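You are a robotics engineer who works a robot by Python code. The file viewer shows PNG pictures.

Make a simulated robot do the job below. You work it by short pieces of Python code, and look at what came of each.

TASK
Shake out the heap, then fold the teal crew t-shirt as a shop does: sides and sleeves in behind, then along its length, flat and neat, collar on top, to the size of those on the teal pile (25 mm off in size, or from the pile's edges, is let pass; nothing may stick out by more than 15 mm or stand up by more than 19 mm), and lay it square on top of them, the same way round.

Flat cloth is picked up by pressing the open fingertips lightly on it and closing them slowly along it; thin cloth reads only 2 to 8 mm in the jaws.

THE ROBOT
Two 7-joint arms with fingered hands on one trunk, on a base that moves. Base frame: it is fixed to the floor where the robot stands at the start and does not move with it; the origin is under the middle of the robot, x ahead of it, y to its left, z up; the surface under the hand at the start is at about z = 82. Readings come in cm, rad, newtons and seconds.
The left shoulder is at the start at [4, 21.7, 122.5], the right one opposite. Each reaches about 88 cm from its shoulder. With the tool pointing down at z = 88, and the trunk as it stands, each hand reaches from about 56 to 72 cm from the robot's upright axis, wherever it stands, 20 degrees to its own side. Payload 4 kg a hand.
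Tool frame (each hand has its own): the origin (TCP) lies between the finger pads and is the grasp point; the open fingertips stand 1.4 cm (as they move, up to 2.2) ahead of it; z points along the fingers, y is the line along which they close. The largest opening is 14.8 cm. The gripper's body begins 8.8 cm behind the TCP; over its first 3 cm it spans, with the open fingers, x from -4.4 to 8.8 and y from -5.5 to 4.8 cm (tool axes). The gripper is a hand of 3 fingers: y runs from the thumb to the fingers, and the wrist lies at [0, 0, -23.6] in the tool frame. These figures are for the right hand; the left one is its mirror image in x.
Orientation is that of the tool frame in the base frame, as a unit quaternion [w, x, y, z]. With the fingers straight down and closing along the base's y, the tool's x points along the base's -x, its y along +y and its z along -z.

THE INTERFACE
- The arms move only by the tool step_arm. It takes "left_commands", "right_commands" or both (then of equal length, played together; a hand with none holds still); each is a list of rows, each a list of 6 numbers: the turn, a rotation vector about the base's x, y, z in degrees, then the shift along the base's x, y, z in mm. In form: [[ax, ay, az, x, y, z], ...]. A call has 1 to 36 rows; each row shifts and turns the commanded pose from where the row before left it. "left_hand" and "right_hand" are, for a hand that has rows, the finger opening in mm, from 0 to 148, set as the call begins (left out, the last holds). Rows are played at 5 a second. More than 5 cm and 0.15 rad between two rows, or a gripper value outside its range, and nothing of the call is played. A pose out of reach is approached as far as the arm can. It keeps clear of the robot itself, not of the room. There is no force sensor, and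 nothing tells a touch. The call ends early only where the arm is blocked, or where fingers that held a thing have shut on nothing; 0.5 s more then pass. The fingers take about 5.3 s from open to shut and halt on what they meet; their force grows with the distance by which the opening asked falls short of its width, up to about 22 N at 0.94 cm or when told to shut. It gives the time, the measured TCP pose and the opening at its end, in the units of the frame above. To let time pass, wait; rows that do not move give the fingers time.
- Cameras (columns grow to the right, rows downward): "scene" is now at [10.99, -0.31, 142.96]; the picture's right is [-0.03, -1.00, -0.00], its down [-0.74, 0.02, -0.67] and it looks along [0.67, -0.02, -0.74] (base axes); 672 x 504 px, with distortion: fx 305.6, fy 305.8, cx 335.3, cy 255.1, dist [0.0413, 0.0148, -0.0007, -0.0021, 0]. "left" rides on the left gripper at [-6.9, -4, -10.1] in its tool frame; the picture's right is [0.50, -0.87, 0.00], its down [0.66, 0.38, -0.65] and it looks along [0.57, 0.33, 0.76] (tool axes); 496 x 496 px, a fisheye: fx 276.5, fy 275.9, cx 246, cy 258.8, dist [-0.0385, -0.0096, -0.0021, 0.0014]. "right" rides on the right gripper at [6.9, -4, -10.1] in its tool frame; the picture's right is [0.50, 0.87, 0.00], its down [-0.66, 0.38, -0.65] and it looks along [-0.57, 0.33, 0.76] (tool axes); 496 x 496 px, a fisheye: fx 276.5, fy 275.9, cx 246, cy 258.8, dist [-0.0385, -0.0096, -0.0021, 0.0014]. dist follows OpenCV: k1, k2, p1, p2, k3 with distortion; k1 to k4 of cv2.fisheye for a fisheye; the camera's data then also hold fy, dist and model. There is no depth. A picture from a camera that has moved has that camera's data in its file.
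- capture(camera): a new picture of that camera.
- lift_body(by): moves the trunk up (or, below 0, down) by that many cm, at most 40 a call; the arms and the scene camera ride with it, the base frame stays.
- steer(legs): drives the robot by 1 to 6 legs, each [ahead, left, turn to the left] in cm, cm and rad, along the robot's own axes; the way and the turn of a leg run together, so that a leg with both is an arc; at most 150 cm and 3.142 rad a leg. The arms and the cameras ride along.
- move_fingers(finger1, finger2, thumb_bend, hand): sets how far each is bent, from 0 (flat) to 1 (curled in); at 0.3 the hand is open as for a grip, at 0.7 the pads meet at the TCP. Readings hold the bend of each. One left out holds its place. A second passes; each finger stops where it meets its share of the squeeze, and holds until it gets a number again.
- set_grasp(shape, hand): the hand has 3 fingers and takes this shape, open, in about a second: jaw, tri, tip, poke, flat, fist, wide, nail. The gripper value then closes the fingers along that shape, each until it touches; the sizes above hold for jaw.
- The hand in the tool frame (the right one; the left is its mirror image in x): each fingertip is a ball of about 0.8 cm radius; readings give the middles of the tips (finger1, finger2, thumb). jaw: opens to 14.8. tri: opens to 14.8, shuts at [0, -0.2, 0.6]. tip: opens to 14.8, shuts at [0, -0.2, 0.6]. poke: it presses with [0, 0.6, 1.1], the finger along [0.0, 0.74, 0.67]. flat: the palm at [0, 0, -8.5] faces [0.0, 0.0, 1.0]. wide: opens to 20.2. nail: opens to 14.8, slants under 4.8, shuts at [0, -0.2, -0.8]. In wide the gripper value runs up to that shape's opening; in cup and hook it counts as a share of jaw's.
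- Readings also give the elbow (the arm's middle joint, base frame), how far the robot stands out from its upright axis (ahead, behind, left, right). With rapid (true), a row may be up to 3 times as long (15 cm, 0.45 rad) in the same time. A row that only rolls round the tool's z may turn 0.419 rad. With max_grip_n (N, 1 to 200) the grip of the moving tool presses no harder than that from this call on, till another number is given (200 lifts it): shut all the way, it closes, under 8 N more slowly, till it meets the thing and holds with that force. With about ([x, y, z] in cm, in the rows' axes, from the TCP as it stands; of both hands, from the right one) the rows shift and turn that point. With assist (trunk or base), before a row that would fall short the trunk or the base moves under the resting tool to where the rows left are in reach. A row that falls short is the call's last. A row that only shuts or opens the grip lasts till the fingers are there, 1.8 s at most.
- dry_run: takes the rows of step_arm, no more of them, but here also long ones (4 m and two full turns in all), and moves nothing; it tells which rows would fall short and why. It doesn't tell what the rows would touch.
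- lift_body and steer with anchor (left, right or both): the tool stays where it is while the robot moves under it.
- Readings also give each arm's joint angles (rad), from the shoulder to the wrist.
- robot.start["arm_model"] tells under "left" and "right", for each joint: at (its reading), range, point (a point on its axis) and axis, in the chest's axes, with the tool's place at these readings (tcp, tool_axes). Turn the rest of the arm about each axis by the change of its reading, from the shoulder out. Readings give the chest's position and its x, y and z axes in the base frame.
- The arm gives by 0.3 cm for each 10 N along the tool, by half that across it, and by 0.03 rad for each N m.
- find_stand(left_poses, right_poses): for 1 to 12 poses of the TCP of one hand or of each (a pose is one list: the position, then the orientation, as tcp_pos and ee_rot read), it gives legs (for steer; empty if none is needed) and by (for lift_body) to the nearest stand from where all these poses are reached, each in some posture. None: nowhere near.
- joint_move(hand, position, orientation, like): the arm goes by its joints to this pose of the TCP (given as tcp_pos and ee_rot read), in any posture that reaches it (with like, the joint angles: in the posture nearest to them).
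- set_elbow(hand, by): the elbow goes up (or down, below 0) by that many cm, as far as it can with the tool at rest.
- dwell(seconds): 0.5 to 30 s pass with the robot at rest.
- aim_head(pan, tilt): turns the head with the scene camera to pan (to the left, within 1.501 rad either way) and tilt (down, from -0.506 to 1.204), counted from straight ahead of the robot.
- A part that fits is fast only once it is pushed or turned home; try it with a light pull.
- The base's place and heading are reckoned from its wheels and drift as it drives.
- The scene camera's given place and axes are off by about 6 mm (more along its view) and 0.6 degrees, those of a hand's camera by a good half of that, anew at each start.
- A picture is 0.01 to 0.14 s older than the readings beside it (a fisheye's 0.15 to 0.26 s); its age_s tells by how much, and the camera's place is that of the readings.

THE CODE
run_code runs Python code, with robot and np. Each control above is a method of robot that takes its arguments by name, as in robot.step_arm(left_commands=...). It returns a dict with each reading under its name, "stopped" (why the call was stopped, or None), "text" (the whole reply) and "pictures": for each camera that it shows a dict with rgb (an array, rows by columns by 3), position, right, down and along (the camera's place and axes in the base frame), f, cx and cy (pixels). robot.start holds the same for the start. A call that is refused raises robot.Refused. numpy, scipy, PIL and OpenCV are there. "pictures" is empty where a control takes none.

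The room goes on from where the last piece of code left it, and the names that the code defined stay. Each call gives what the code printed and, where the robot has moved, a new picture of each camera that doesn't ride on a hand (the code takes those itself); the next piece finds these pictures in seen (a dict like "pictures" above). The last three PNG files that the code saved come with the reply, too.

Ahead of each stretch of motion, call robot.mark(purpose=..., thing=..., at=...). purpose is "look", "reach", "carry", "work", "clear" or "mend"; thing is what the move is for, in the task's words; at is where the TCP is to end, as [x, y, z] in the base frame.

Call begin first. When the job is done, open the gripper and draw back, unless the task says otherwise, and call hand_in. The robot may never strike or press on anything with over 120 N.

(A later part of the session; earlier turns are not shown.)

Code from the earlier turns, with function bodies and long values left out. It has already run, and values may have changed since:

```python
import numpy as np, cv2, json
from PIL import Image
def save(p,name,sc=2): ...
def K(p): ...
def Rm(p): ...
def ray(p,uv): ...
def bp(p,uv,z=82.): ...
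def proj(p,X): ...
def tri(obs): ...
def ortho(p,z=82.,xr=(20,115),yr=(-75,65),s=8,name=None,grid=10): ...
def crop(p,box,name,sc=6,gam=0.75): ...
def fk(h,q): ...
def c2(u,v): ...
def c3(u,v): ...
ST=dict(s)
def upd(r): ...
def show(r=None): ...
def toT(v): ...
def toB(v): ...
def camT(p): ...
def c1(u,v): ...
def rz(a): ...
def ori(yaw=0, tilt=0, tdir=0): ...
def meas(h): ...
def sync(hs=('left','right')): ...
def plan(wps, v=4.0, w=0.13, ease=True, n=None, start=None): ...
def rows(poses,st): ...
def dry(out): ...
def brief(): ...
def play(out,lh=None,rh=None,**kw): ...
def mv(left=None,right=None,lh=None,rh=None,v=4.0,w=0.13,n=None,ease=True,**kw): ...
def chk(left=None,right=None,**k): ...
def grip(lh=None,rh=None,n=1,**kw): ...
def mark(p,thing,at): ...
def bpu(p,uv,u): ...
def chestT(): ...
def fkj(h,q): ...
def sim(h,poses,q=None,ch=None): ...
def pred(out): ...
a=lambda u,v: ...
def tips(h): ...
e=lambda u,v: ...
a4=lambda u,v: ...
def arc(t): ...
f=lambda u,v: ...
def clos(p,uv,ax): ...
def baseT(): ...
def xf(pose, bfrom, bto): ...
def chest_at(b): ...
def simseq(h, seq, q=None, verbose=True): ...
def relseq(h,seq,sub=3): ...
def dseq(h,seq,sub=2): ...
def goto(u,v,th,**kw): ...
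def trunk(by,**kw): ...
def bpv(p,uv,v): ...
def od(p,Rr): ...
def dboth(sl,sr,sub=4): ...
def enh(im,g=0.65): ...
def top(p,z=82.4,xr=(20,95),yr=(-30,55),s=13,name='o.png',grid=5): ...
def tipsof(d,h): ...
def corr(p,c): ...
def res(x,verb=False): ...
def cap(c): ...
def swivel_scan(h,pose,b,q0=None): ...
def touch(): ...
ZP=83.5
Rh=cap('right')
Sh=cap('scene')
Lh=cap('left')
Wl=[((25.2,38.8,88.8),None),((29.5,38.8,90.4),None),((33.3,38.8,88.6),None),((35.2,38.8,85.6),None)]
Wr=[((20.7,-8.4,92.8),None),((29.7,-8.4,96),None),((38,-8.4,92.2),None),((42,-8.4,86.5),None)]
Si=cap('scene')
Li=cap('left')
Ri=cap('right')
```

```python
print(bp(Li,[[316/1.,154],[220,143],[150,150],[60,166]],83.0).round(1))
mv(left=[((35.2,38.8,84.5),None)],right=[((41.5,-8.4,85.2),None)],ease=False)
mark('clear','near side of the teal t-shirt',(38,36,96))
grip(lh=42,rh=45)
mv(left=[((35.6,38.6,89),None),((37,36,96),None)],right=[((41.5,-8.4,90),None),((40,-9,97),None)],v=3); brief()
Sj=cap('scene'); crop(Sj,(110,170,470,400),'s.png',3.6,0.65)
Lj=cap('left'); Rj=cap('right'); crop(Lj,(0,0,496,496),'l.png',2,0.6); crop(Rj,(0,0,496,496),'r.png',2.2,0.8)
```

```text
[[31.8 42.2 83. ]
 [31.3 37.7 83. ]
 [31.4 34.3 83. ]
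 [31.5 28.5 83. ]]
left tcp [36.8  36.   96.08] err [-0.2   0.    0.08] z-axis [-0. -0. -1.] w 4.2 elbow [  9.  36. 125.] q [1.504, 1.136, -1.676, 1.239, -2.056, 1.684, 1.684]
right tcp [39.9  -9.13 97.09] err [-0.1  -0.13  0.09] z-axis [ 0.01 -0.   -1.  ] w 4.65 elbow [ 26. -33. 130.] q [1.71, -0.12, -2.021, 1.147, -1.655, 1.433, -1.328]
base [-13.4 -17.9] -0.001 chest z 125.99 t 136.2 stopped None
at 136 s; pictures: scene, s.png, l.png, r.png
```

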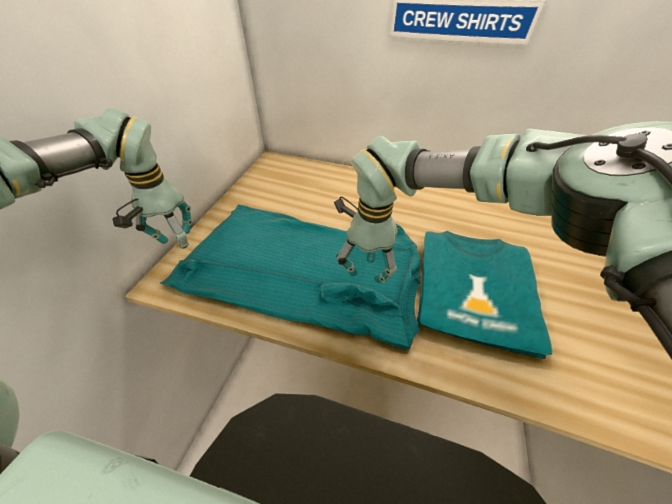

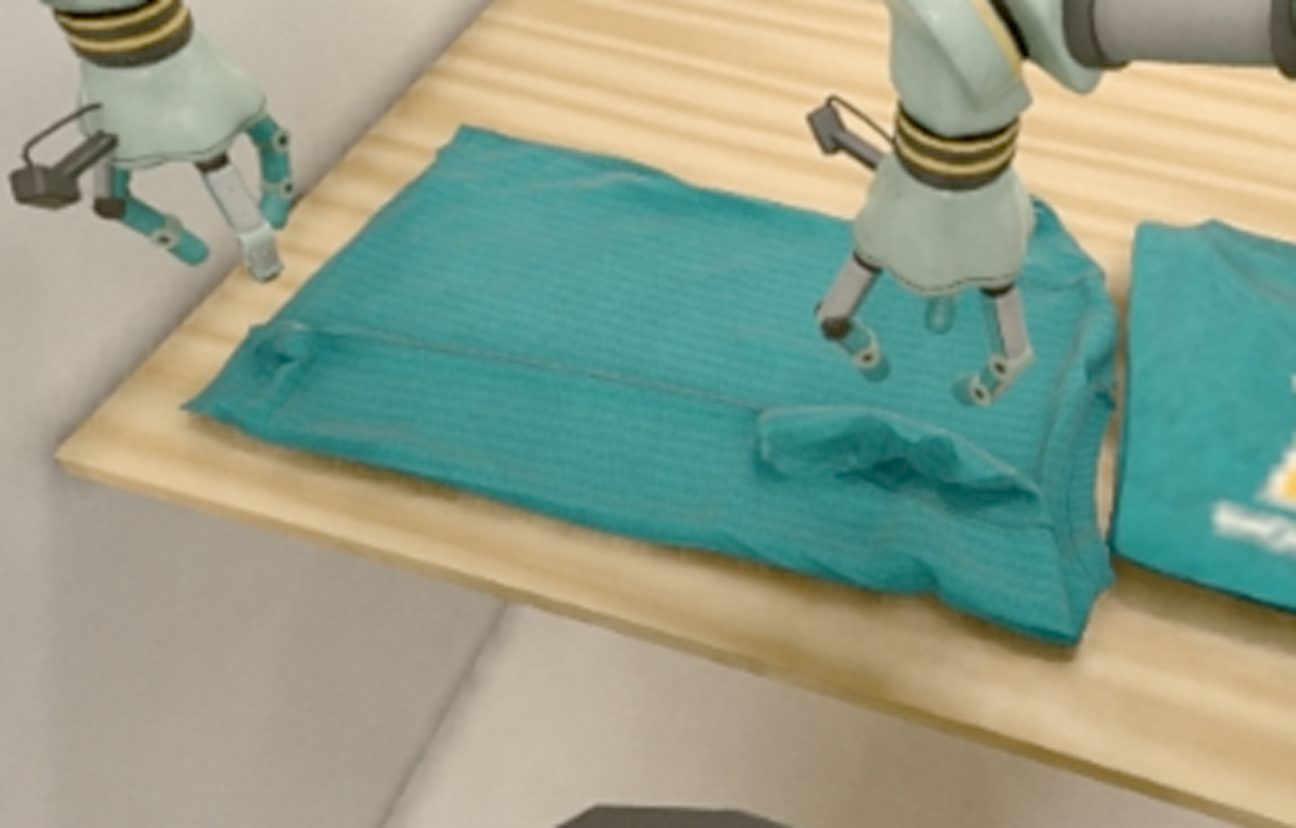

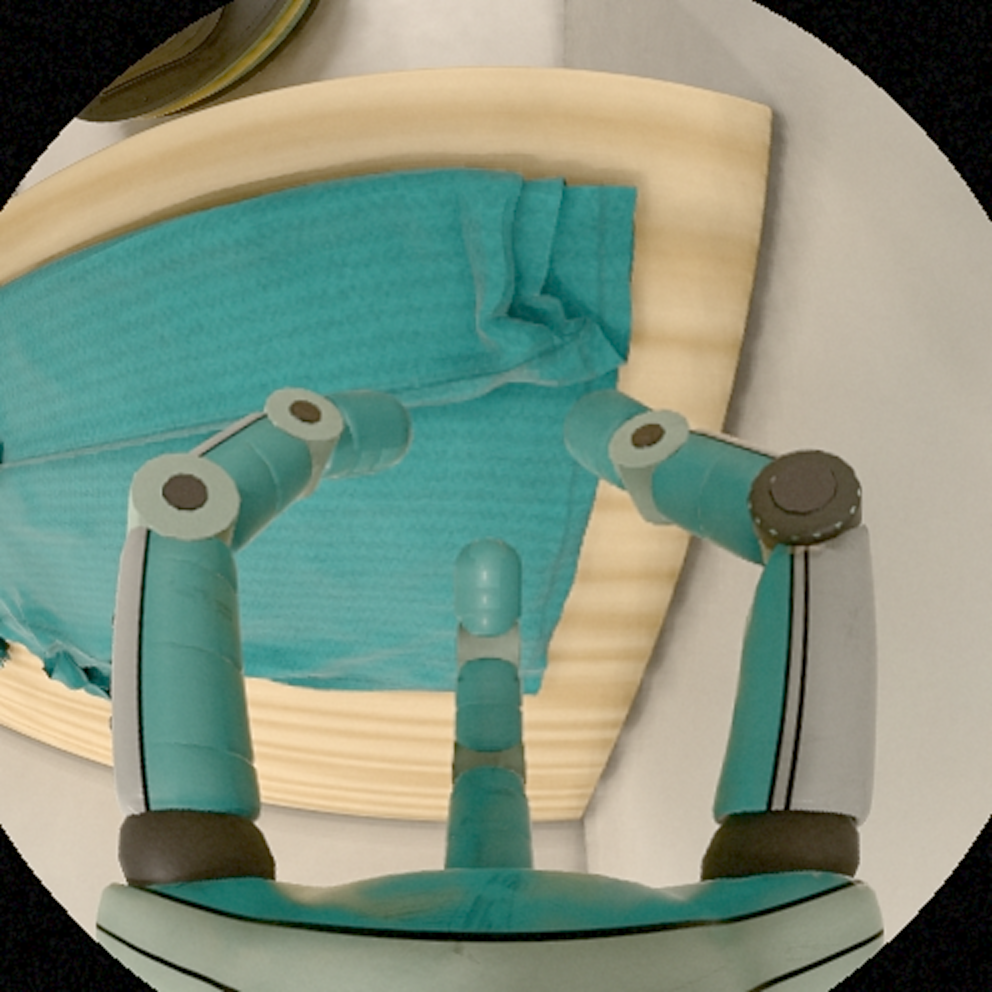

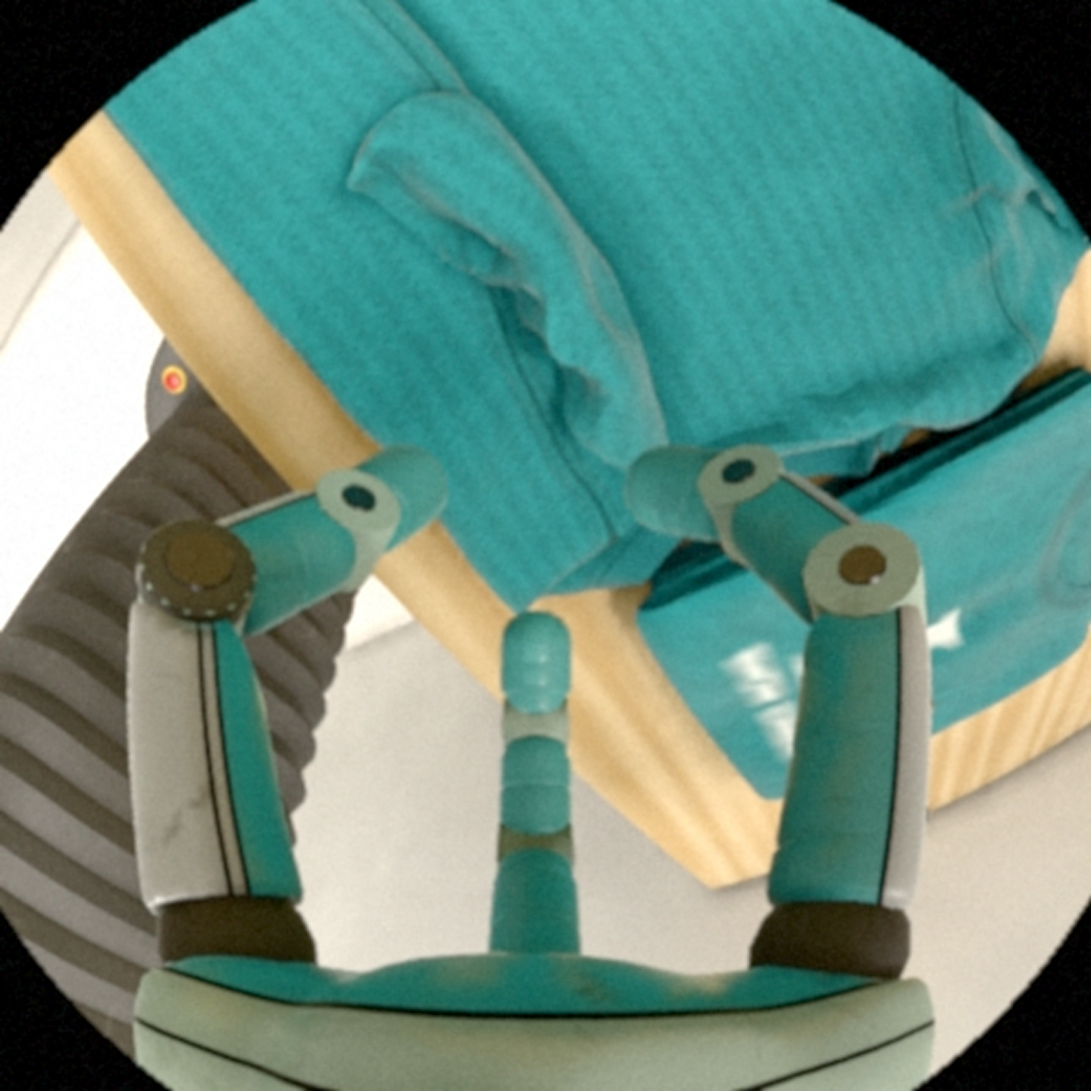

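```python
crop(Rj,(140,25,330,260),'r.png',5,0.9); crop(Sj,(310,270,415,335),'s.png',11,0.55)
a1=top(Rj,84,xr=(28,52),yr=(-24,8),s=30,name='o.png',grid=2)
```

```text
at 136 s; pictures: r.png, s.png, o.png
```

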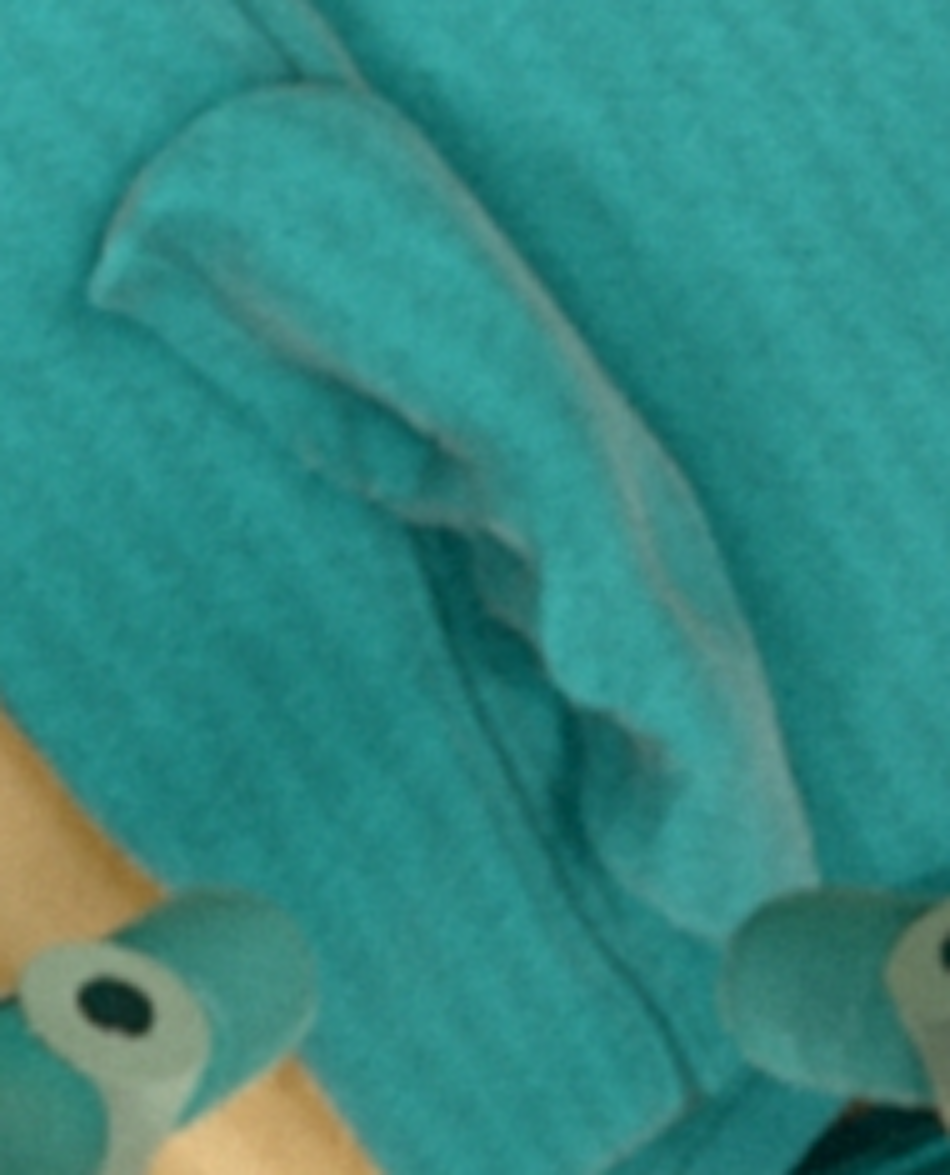

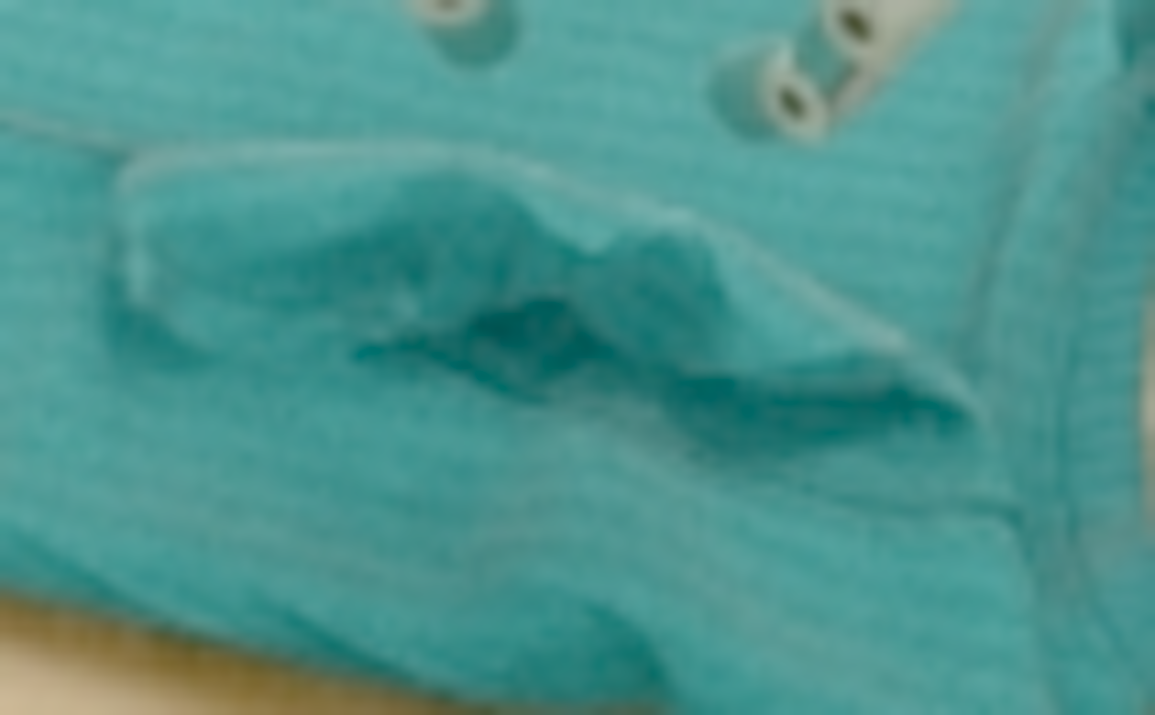

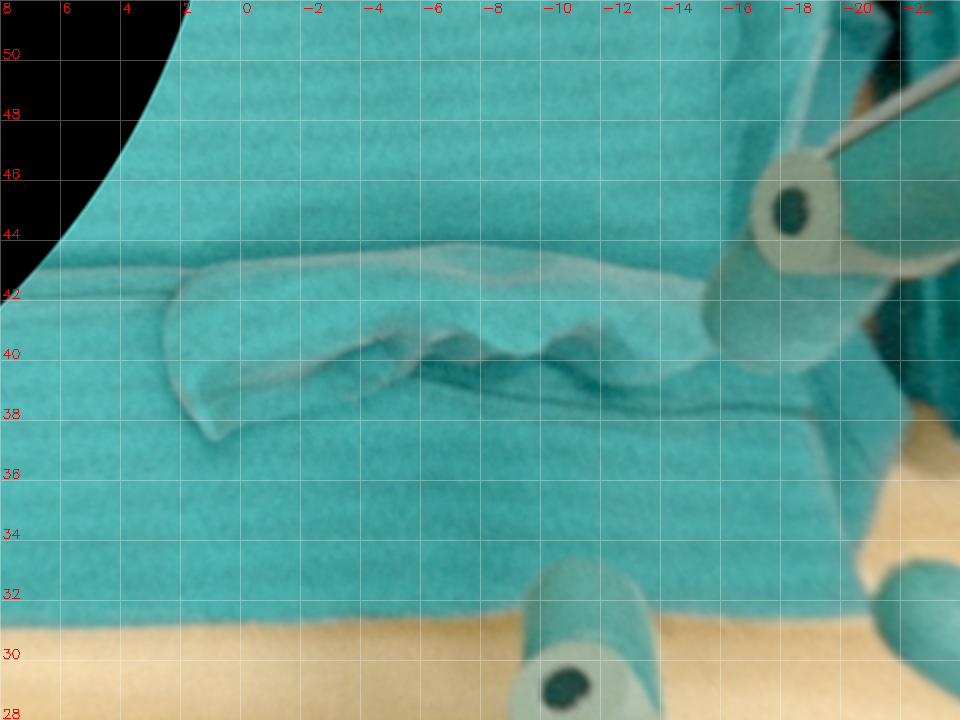

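```python
sj=lambda u,v:(310+u/11,270+v/11); rj=lambda u,v:(140+u/5,25+v/5)
print('corner',tri([(Sj,sj(140,305)),(Rj,rj(95,295))]),'notch',tri([(Sj,sj(595,250)),(Rj,rj(560,685))]),'lip',tri([(Sj,sj(400,325)),(Rj,rj(385,503))]),'seam',tri([(Sj,sj(1015,515)),(Rj,rj(697,1100))]))
mark('reach','near sleeve of the teal t-shirt',(40.5,-7.3,85.1))
O=ori(210,33,0)
Wr=[((36.5,-7.5,90),ori(210,26,0)),((37,-7.3,85.6),O),((40.5,-7.3,85.1),O)]
pred(plan({'right':Wr})); mv(right=Wr,rh=35,v=2); touch()
Rk=cap('right'); crop(Rk,(60,60,440,440),'r.png',2.8,0.8); Sk=cap('scene'); crop(Sk,(300,255,420,345),'s.png',9,0.55)
```

```text
corner (array([37.7349508 ,  0.60055351, 84.91852786]), [0.13, 0.13]) notch (array([40.74791133, -8.83653928, 86.79206526]), [0.19, 0.19]) lip (array([39.43946845, -5.09806486, 84.22537286]), [0.03, 0.03]) seam (array([ 38.40842438, -18.82142688,  84.52563835]), [0.1, 0.1])
right rows 8 elbow end [ 25. -28. 124.] max v -27.0 min z 124.0 q end [ 1.57 -0.26 -2.35  1.4  -2.44  1.13 -0.33] qmin [ 1.6 -0.3 -2.4  1.2 -2.5  1.1 -1.3] qmax [ 1.7 -0.1 -2.   1.6 -1.7  1.4 -0.2]
left cmd z 96.00 err [-0.17 -0.    0.07] tips [[-2.52, 1.39, 0.59], [2.56, 1.34, 0.61], [0.06, -2.8, 0.52]] 4.2
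right cmd z 85.10 err [-0.12 -0.16  0.07] tips [[2.2, 1.31, 0.63], [-2.29, 1.26, 0.59], [0.04, -2.48, 0.62]] 3.46
at 139 s; pictures: scene, r.png, s.png
```

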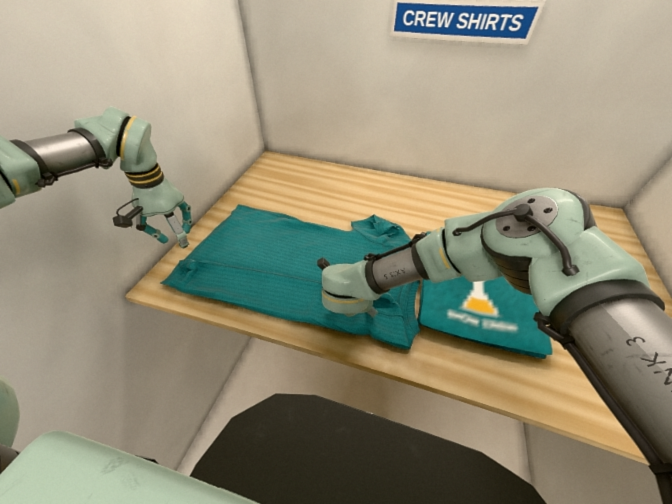

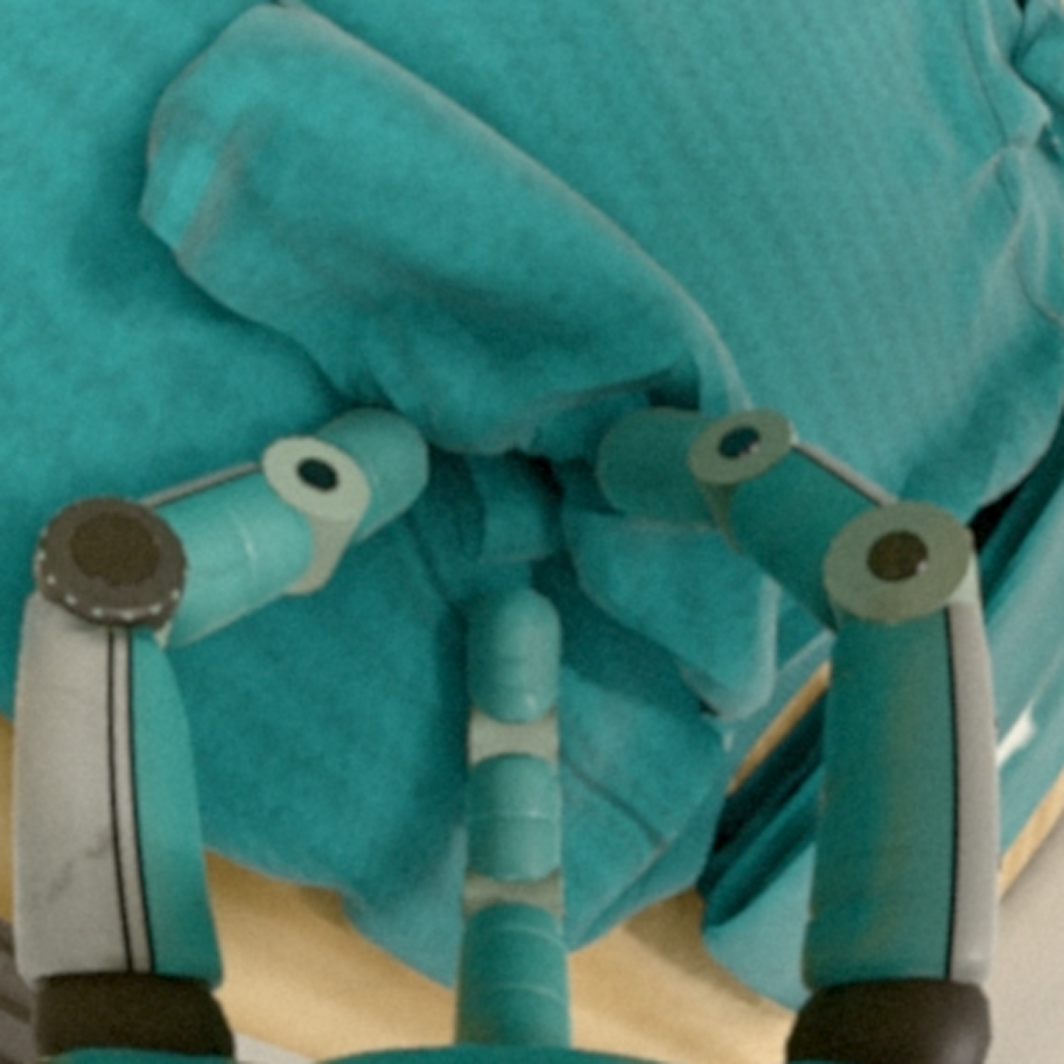

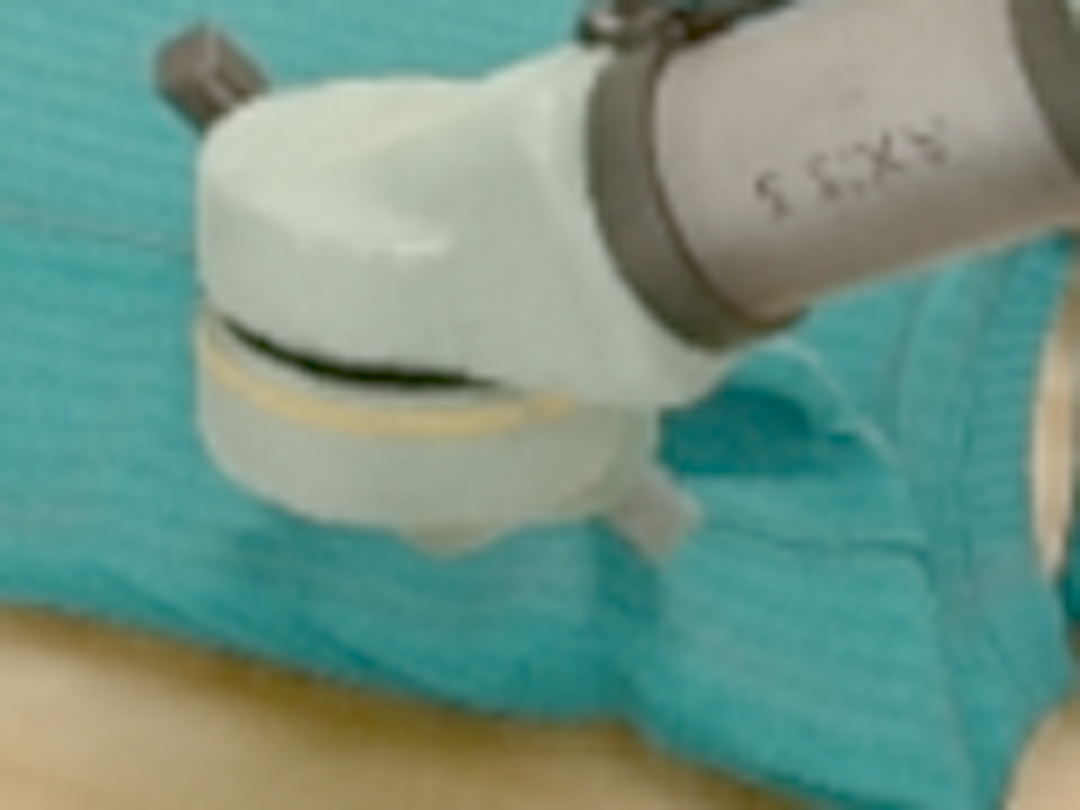

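```python
mark('work','near sleeve of the teal t-shirt (smooth flat)',(51,-7.3,85.2))
mv(right=[((42.5,-7.3,85.4),None),((45.5,-7.3,85.2),None)],v=1.5); touch()
Rk=cap('right'); crop(Rk,(30,30,460,460),'r.png',2.5,0.8); Sk=cap('scene'); crop(Sk,(290,240,430,355),'s.png',8,0.55)
```

```text
left cmd z 96.00 err [-0.18 -0.01  0.07] tips [[-2.52, 1.39, 0.59], [2.56, 1.34, 0.61], [0.06, -2.8, 0.52]] 4.2
right cmd z 85.20 err [-0.12 -0.14  0.13] tips [[2.2, 1.31, 0.63], [-2.29, 1.26, 0.59], [0.04, -2.48, 0.62]] 3.46
at 140 s; pictures: scene, r.png, s.png
```

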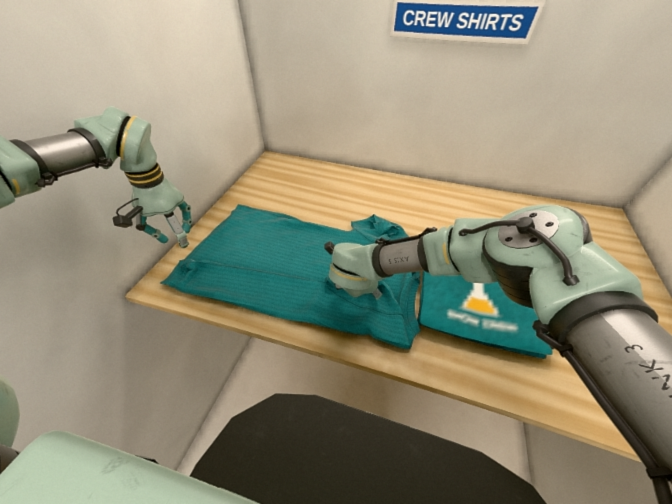

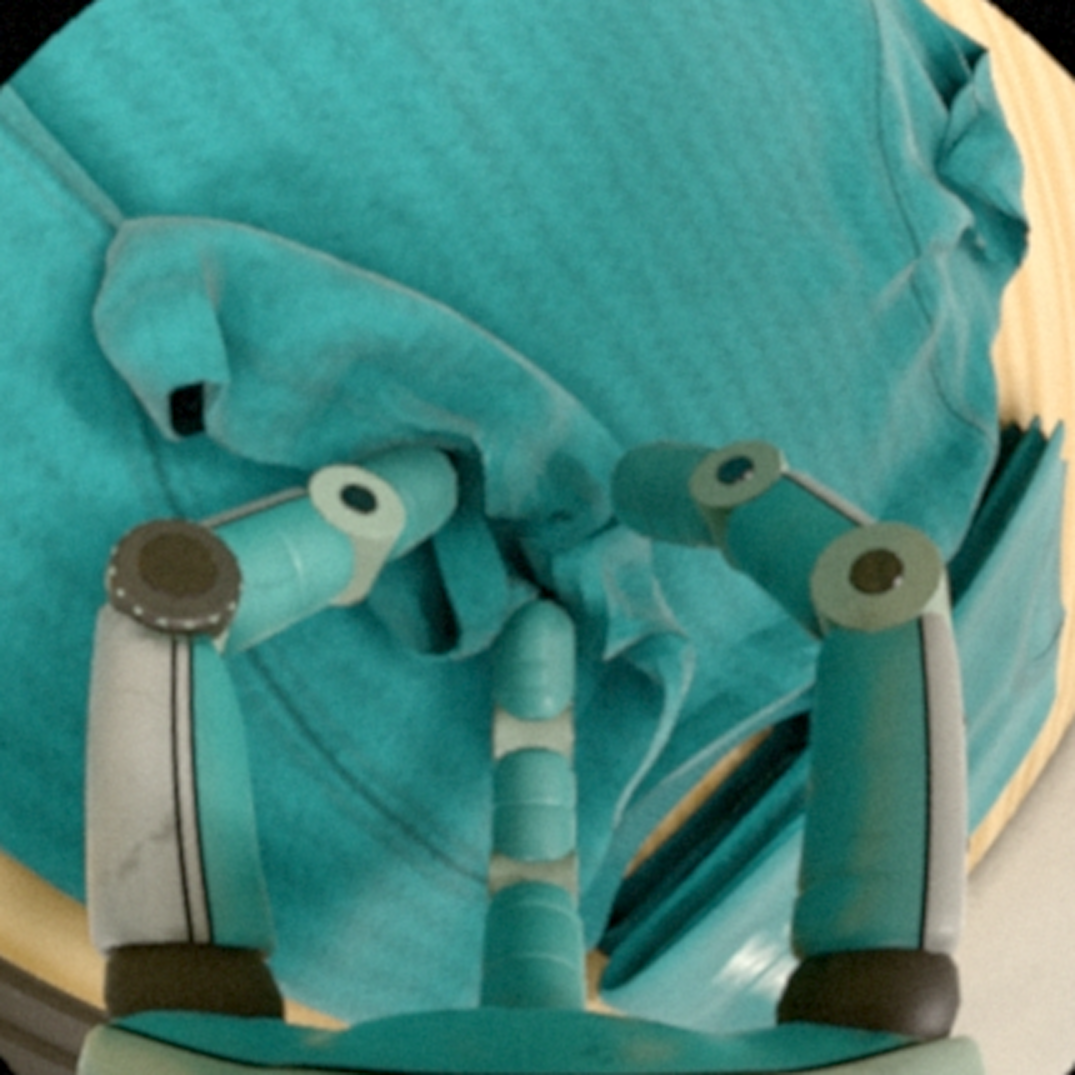

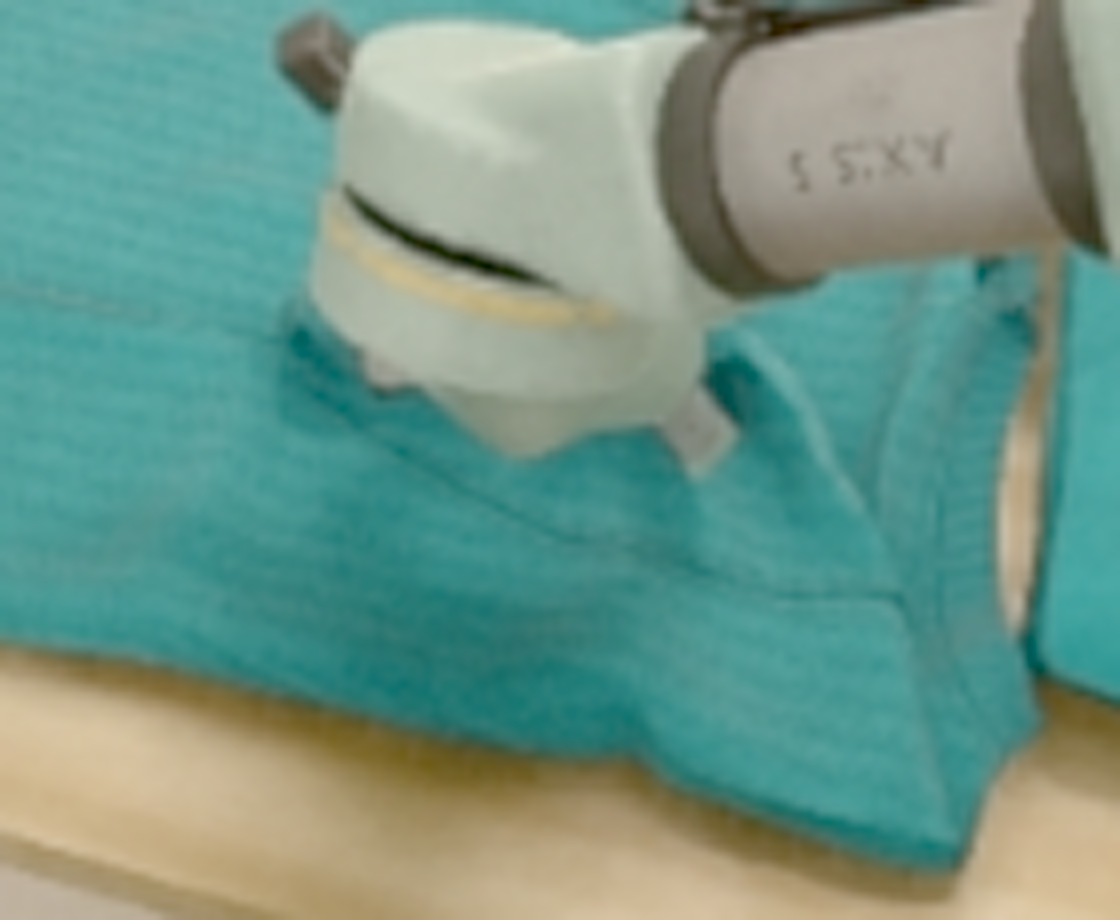

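```python
mark('reach','cuff of the near sleeve',(42,-7,85))
mv(right=[((44.5,-7.3,88.5),None),((41,-7.5,93),ori(210,10,0))],v=2); touch()
Rk=cap('right'); crop(Rk,(30,30,460,460),'r.png',2.5,0.8); Sk=cap('scene'); crop(Sk,(290,240,430,355),'s.png',8,0.55)
top(Rk,84,xr=(28,54),yr=(-24,8),s=30,name='o.png',grid=2);
```

```text
left cmd z 96.00 err [-0.19 -0.01  0.07] tips [[-2.52, 1.39, 0.59], [2.56, 1.34, 0.61], [0.06, -2.8, 0.52]] 4.2
right cmd z 93.00 err [-0.1  -0.12  0.02] tips [[2.2, 1.31, 0.63], [-2.29, 1.26, 0.59], [0.04, -2.48, 0.62]] 3.46
at 143 s; pictures: scene, r.png, s.png, o.png
```

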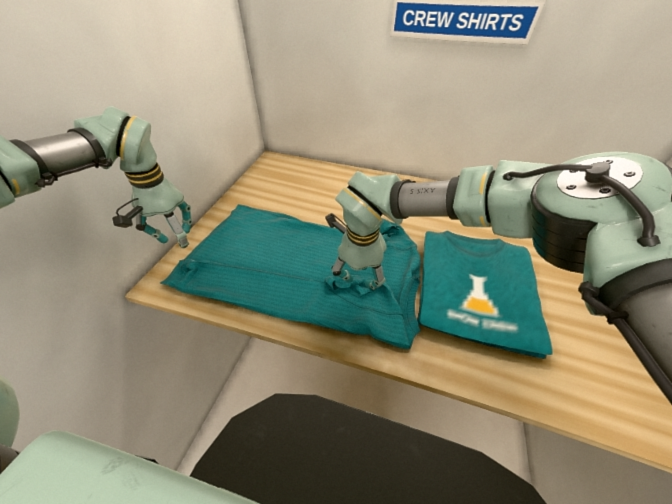

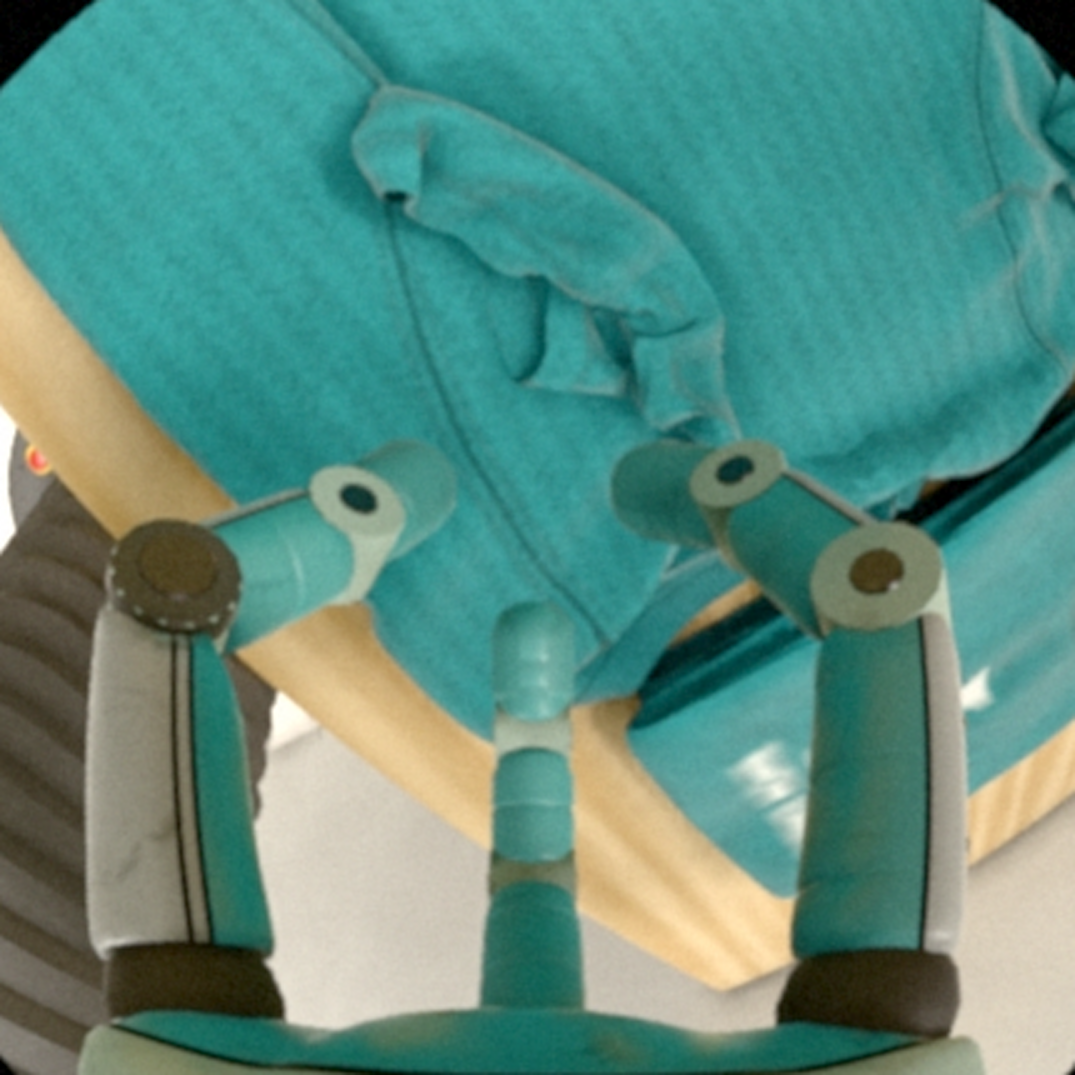

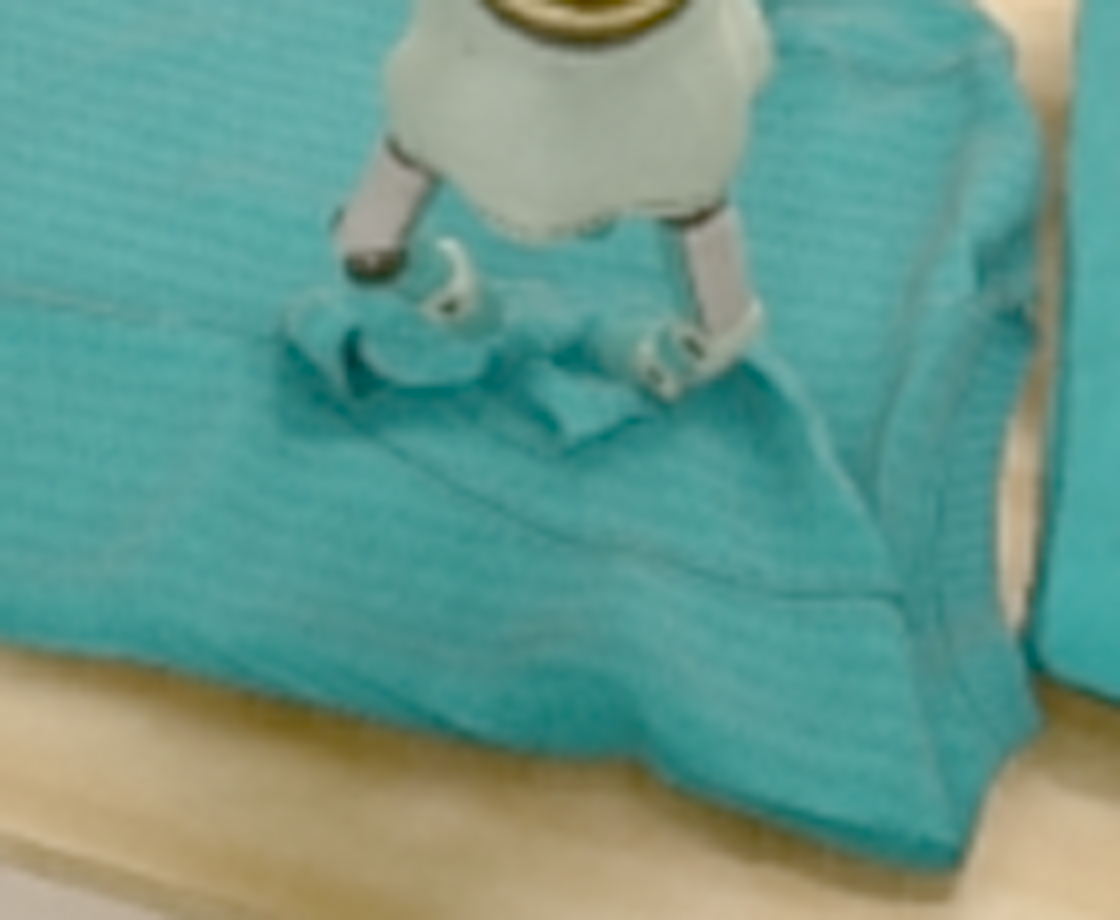

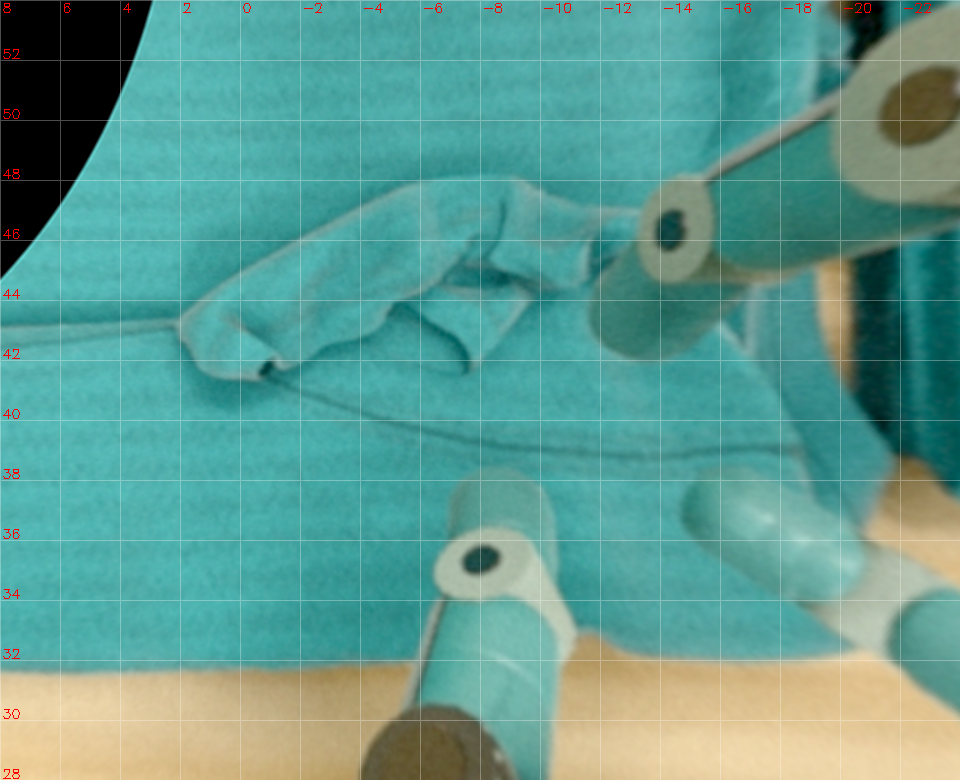

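```python
sk=lambda u,v:(290+u/8,240+v/8); rk=lambda u,v:(30+u/2.5,30+v/2.5)
print('tab tip',tri([(Sk,sk(570,445)),(Rk,rk(525,382))]),'tab left',tri([(Sk,sk(528,368)),(Rk,rk(545,282))]),'tab right',tri([(Sk,sk(645,410)),(Rk,rk(627,392))]))
print('seam end',tri([(Sk,sk(898,598)),(Rk,rk(608,640))]),'pit',tri([(Sk,sk(280,338)),(Rk,rk(383,86))]),'under corner',tri([(Sk,sk(352,392)),(Rk,rk(392,200))]))
```

```text
tab tip (array([41.87563966, -8.05784572, 83.67937345]), [0.2, 0.2]) tab left (array([44.10710262, -5.84213642, 83.84885014]), [0.47, 0.47]) tab right (array([ 44.36174473, -10.12737116,  83.2532663 ]), [0.01, 0.01])
seam end (array([ 39.2516824 , -18.71725439,  83.92571231]), [0.17, 0.17]) pit (array([43.24313443,  1.9610161 , 83.72862219]), [0.19, 0.19]) under corner (array([41.64284058, -1.04912125, 84.02091789]), [0.13, 0.13])
at 143 s; pictures: none, as the robot has not moved
```

```python
O=ori(210,3,0)
mv(right=[((42.6,-7.7,88),O),((42.7,-7.7,84.5),O)],rh=33,v=2.5); touch()
grip(rh=0); touch()
mark('work','near sleeve of the teal t-shirt (draw flat)',(54,-9,85))
mv(right=[((43.5,-7.9,88),ori(210,10,0)),((46,-8.5,90.5),ori(210,18,0))],v=2)
Rk=cap('right'); crop(Rk,(30,30,460,460),'r.png',2.5,0.8); Sk=cap('scene'); crop(Sk,(290,240,430,355),'s.png',8,0.55)
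```

```text
left cmd z 96.00 err [-0.18 -0.01  0.07] tips [[-2.52, 1.39, 0.59], [2.56, 1.34, 0.61], [0.06, -2.8, 0.52]] 4.2
right cmd z 84.50 err [-0.06 -0.08  0.1 ] tips [[2.31, 1.15, 0.56], [-2.09, 1.35, 0.65], [0.04, -2.48, 0.62]] 3.33
left cmd z 96.00 err [-0.19  0.    0.07] tips [[-2.52, 1.39, 0.59], [2.56, 1.34, 0.61], [0.06, -2.8, 0.52]] 4.2
right cmd z 84.50 err [-0.07 -0.09  0.1 ] tips [[0.48, 0.33, 0.66], [-0.45, 0.38, 0.78], [0.01, -0.43, 0.69]] 0.0
at 150 s; pictures: scene, r.png, s.png
```

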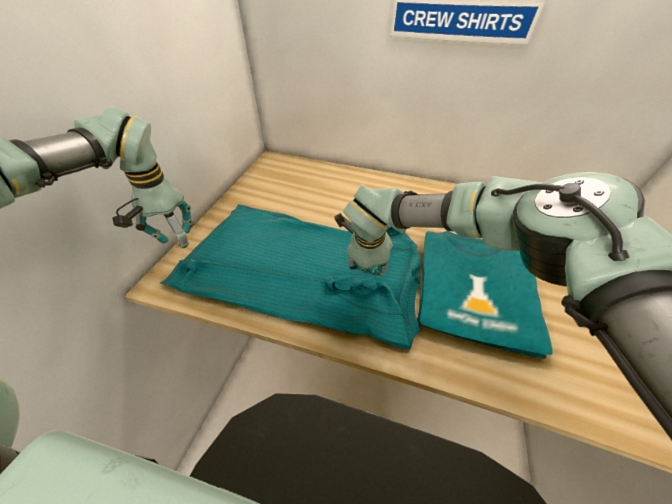

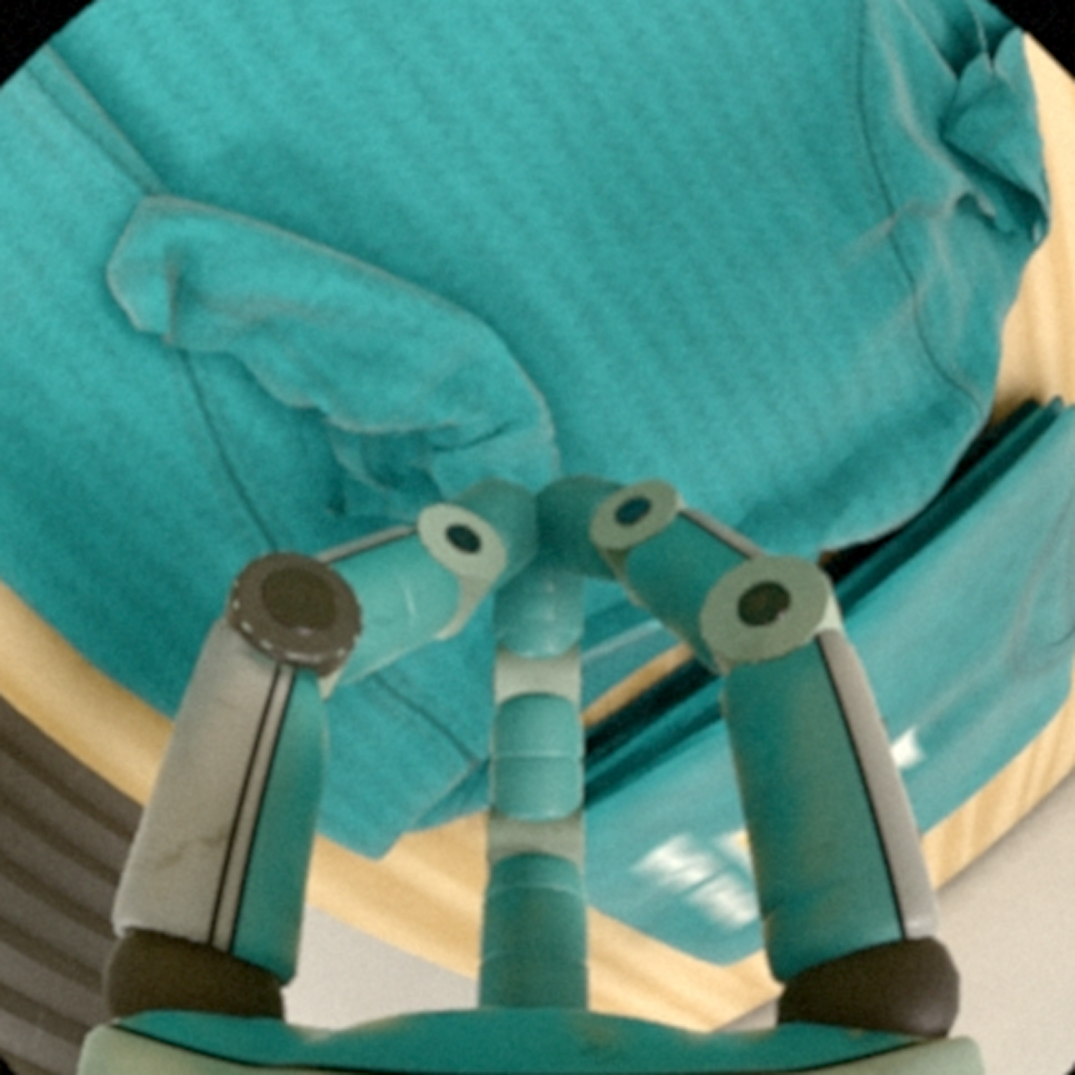

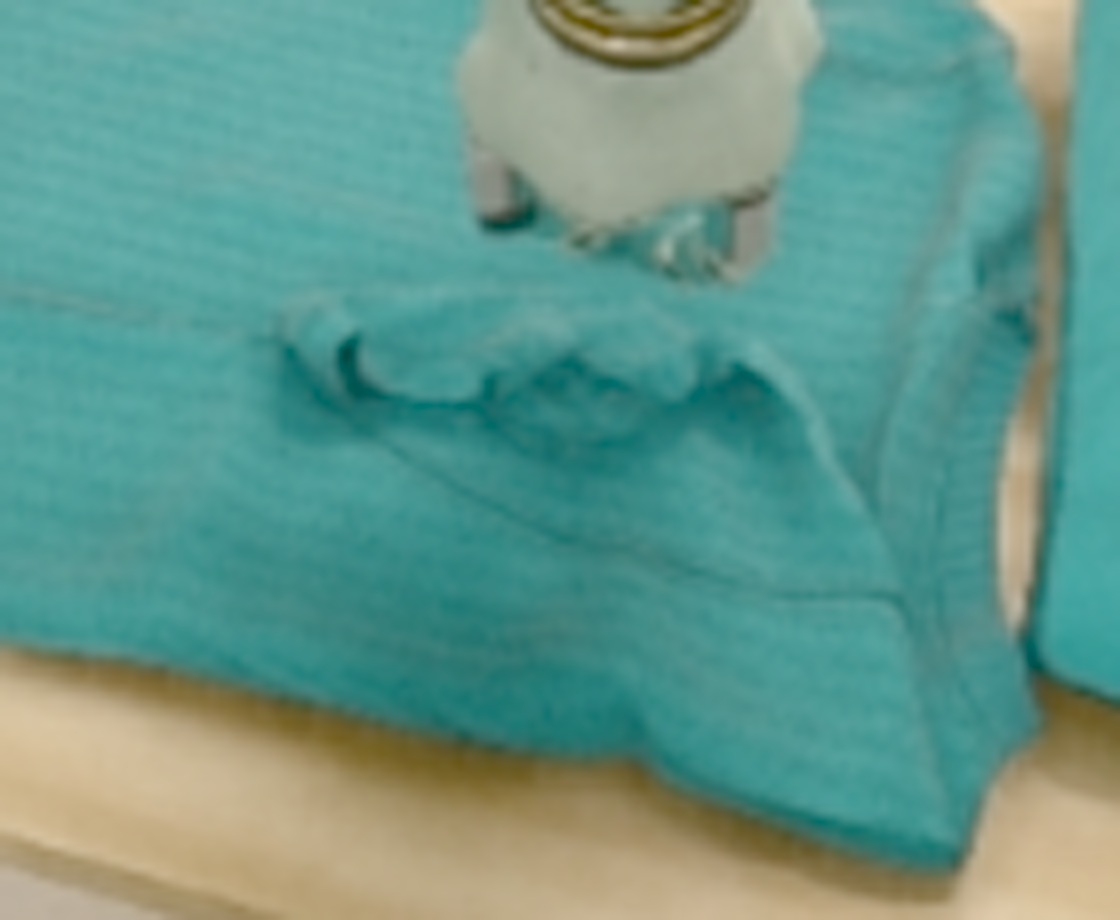

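```python
crop(Rk,(60,95,270,260),'r.png',5,0.9); crop(Sk,(320,265,410,310),'s.png',13,0.55)
top(Rk,84,xr=(36,52),yr=(-16,4),s=50,name='o.png',grid=2);
```

```text
at 150 s; pictures: r.png, s.png, o.png
```

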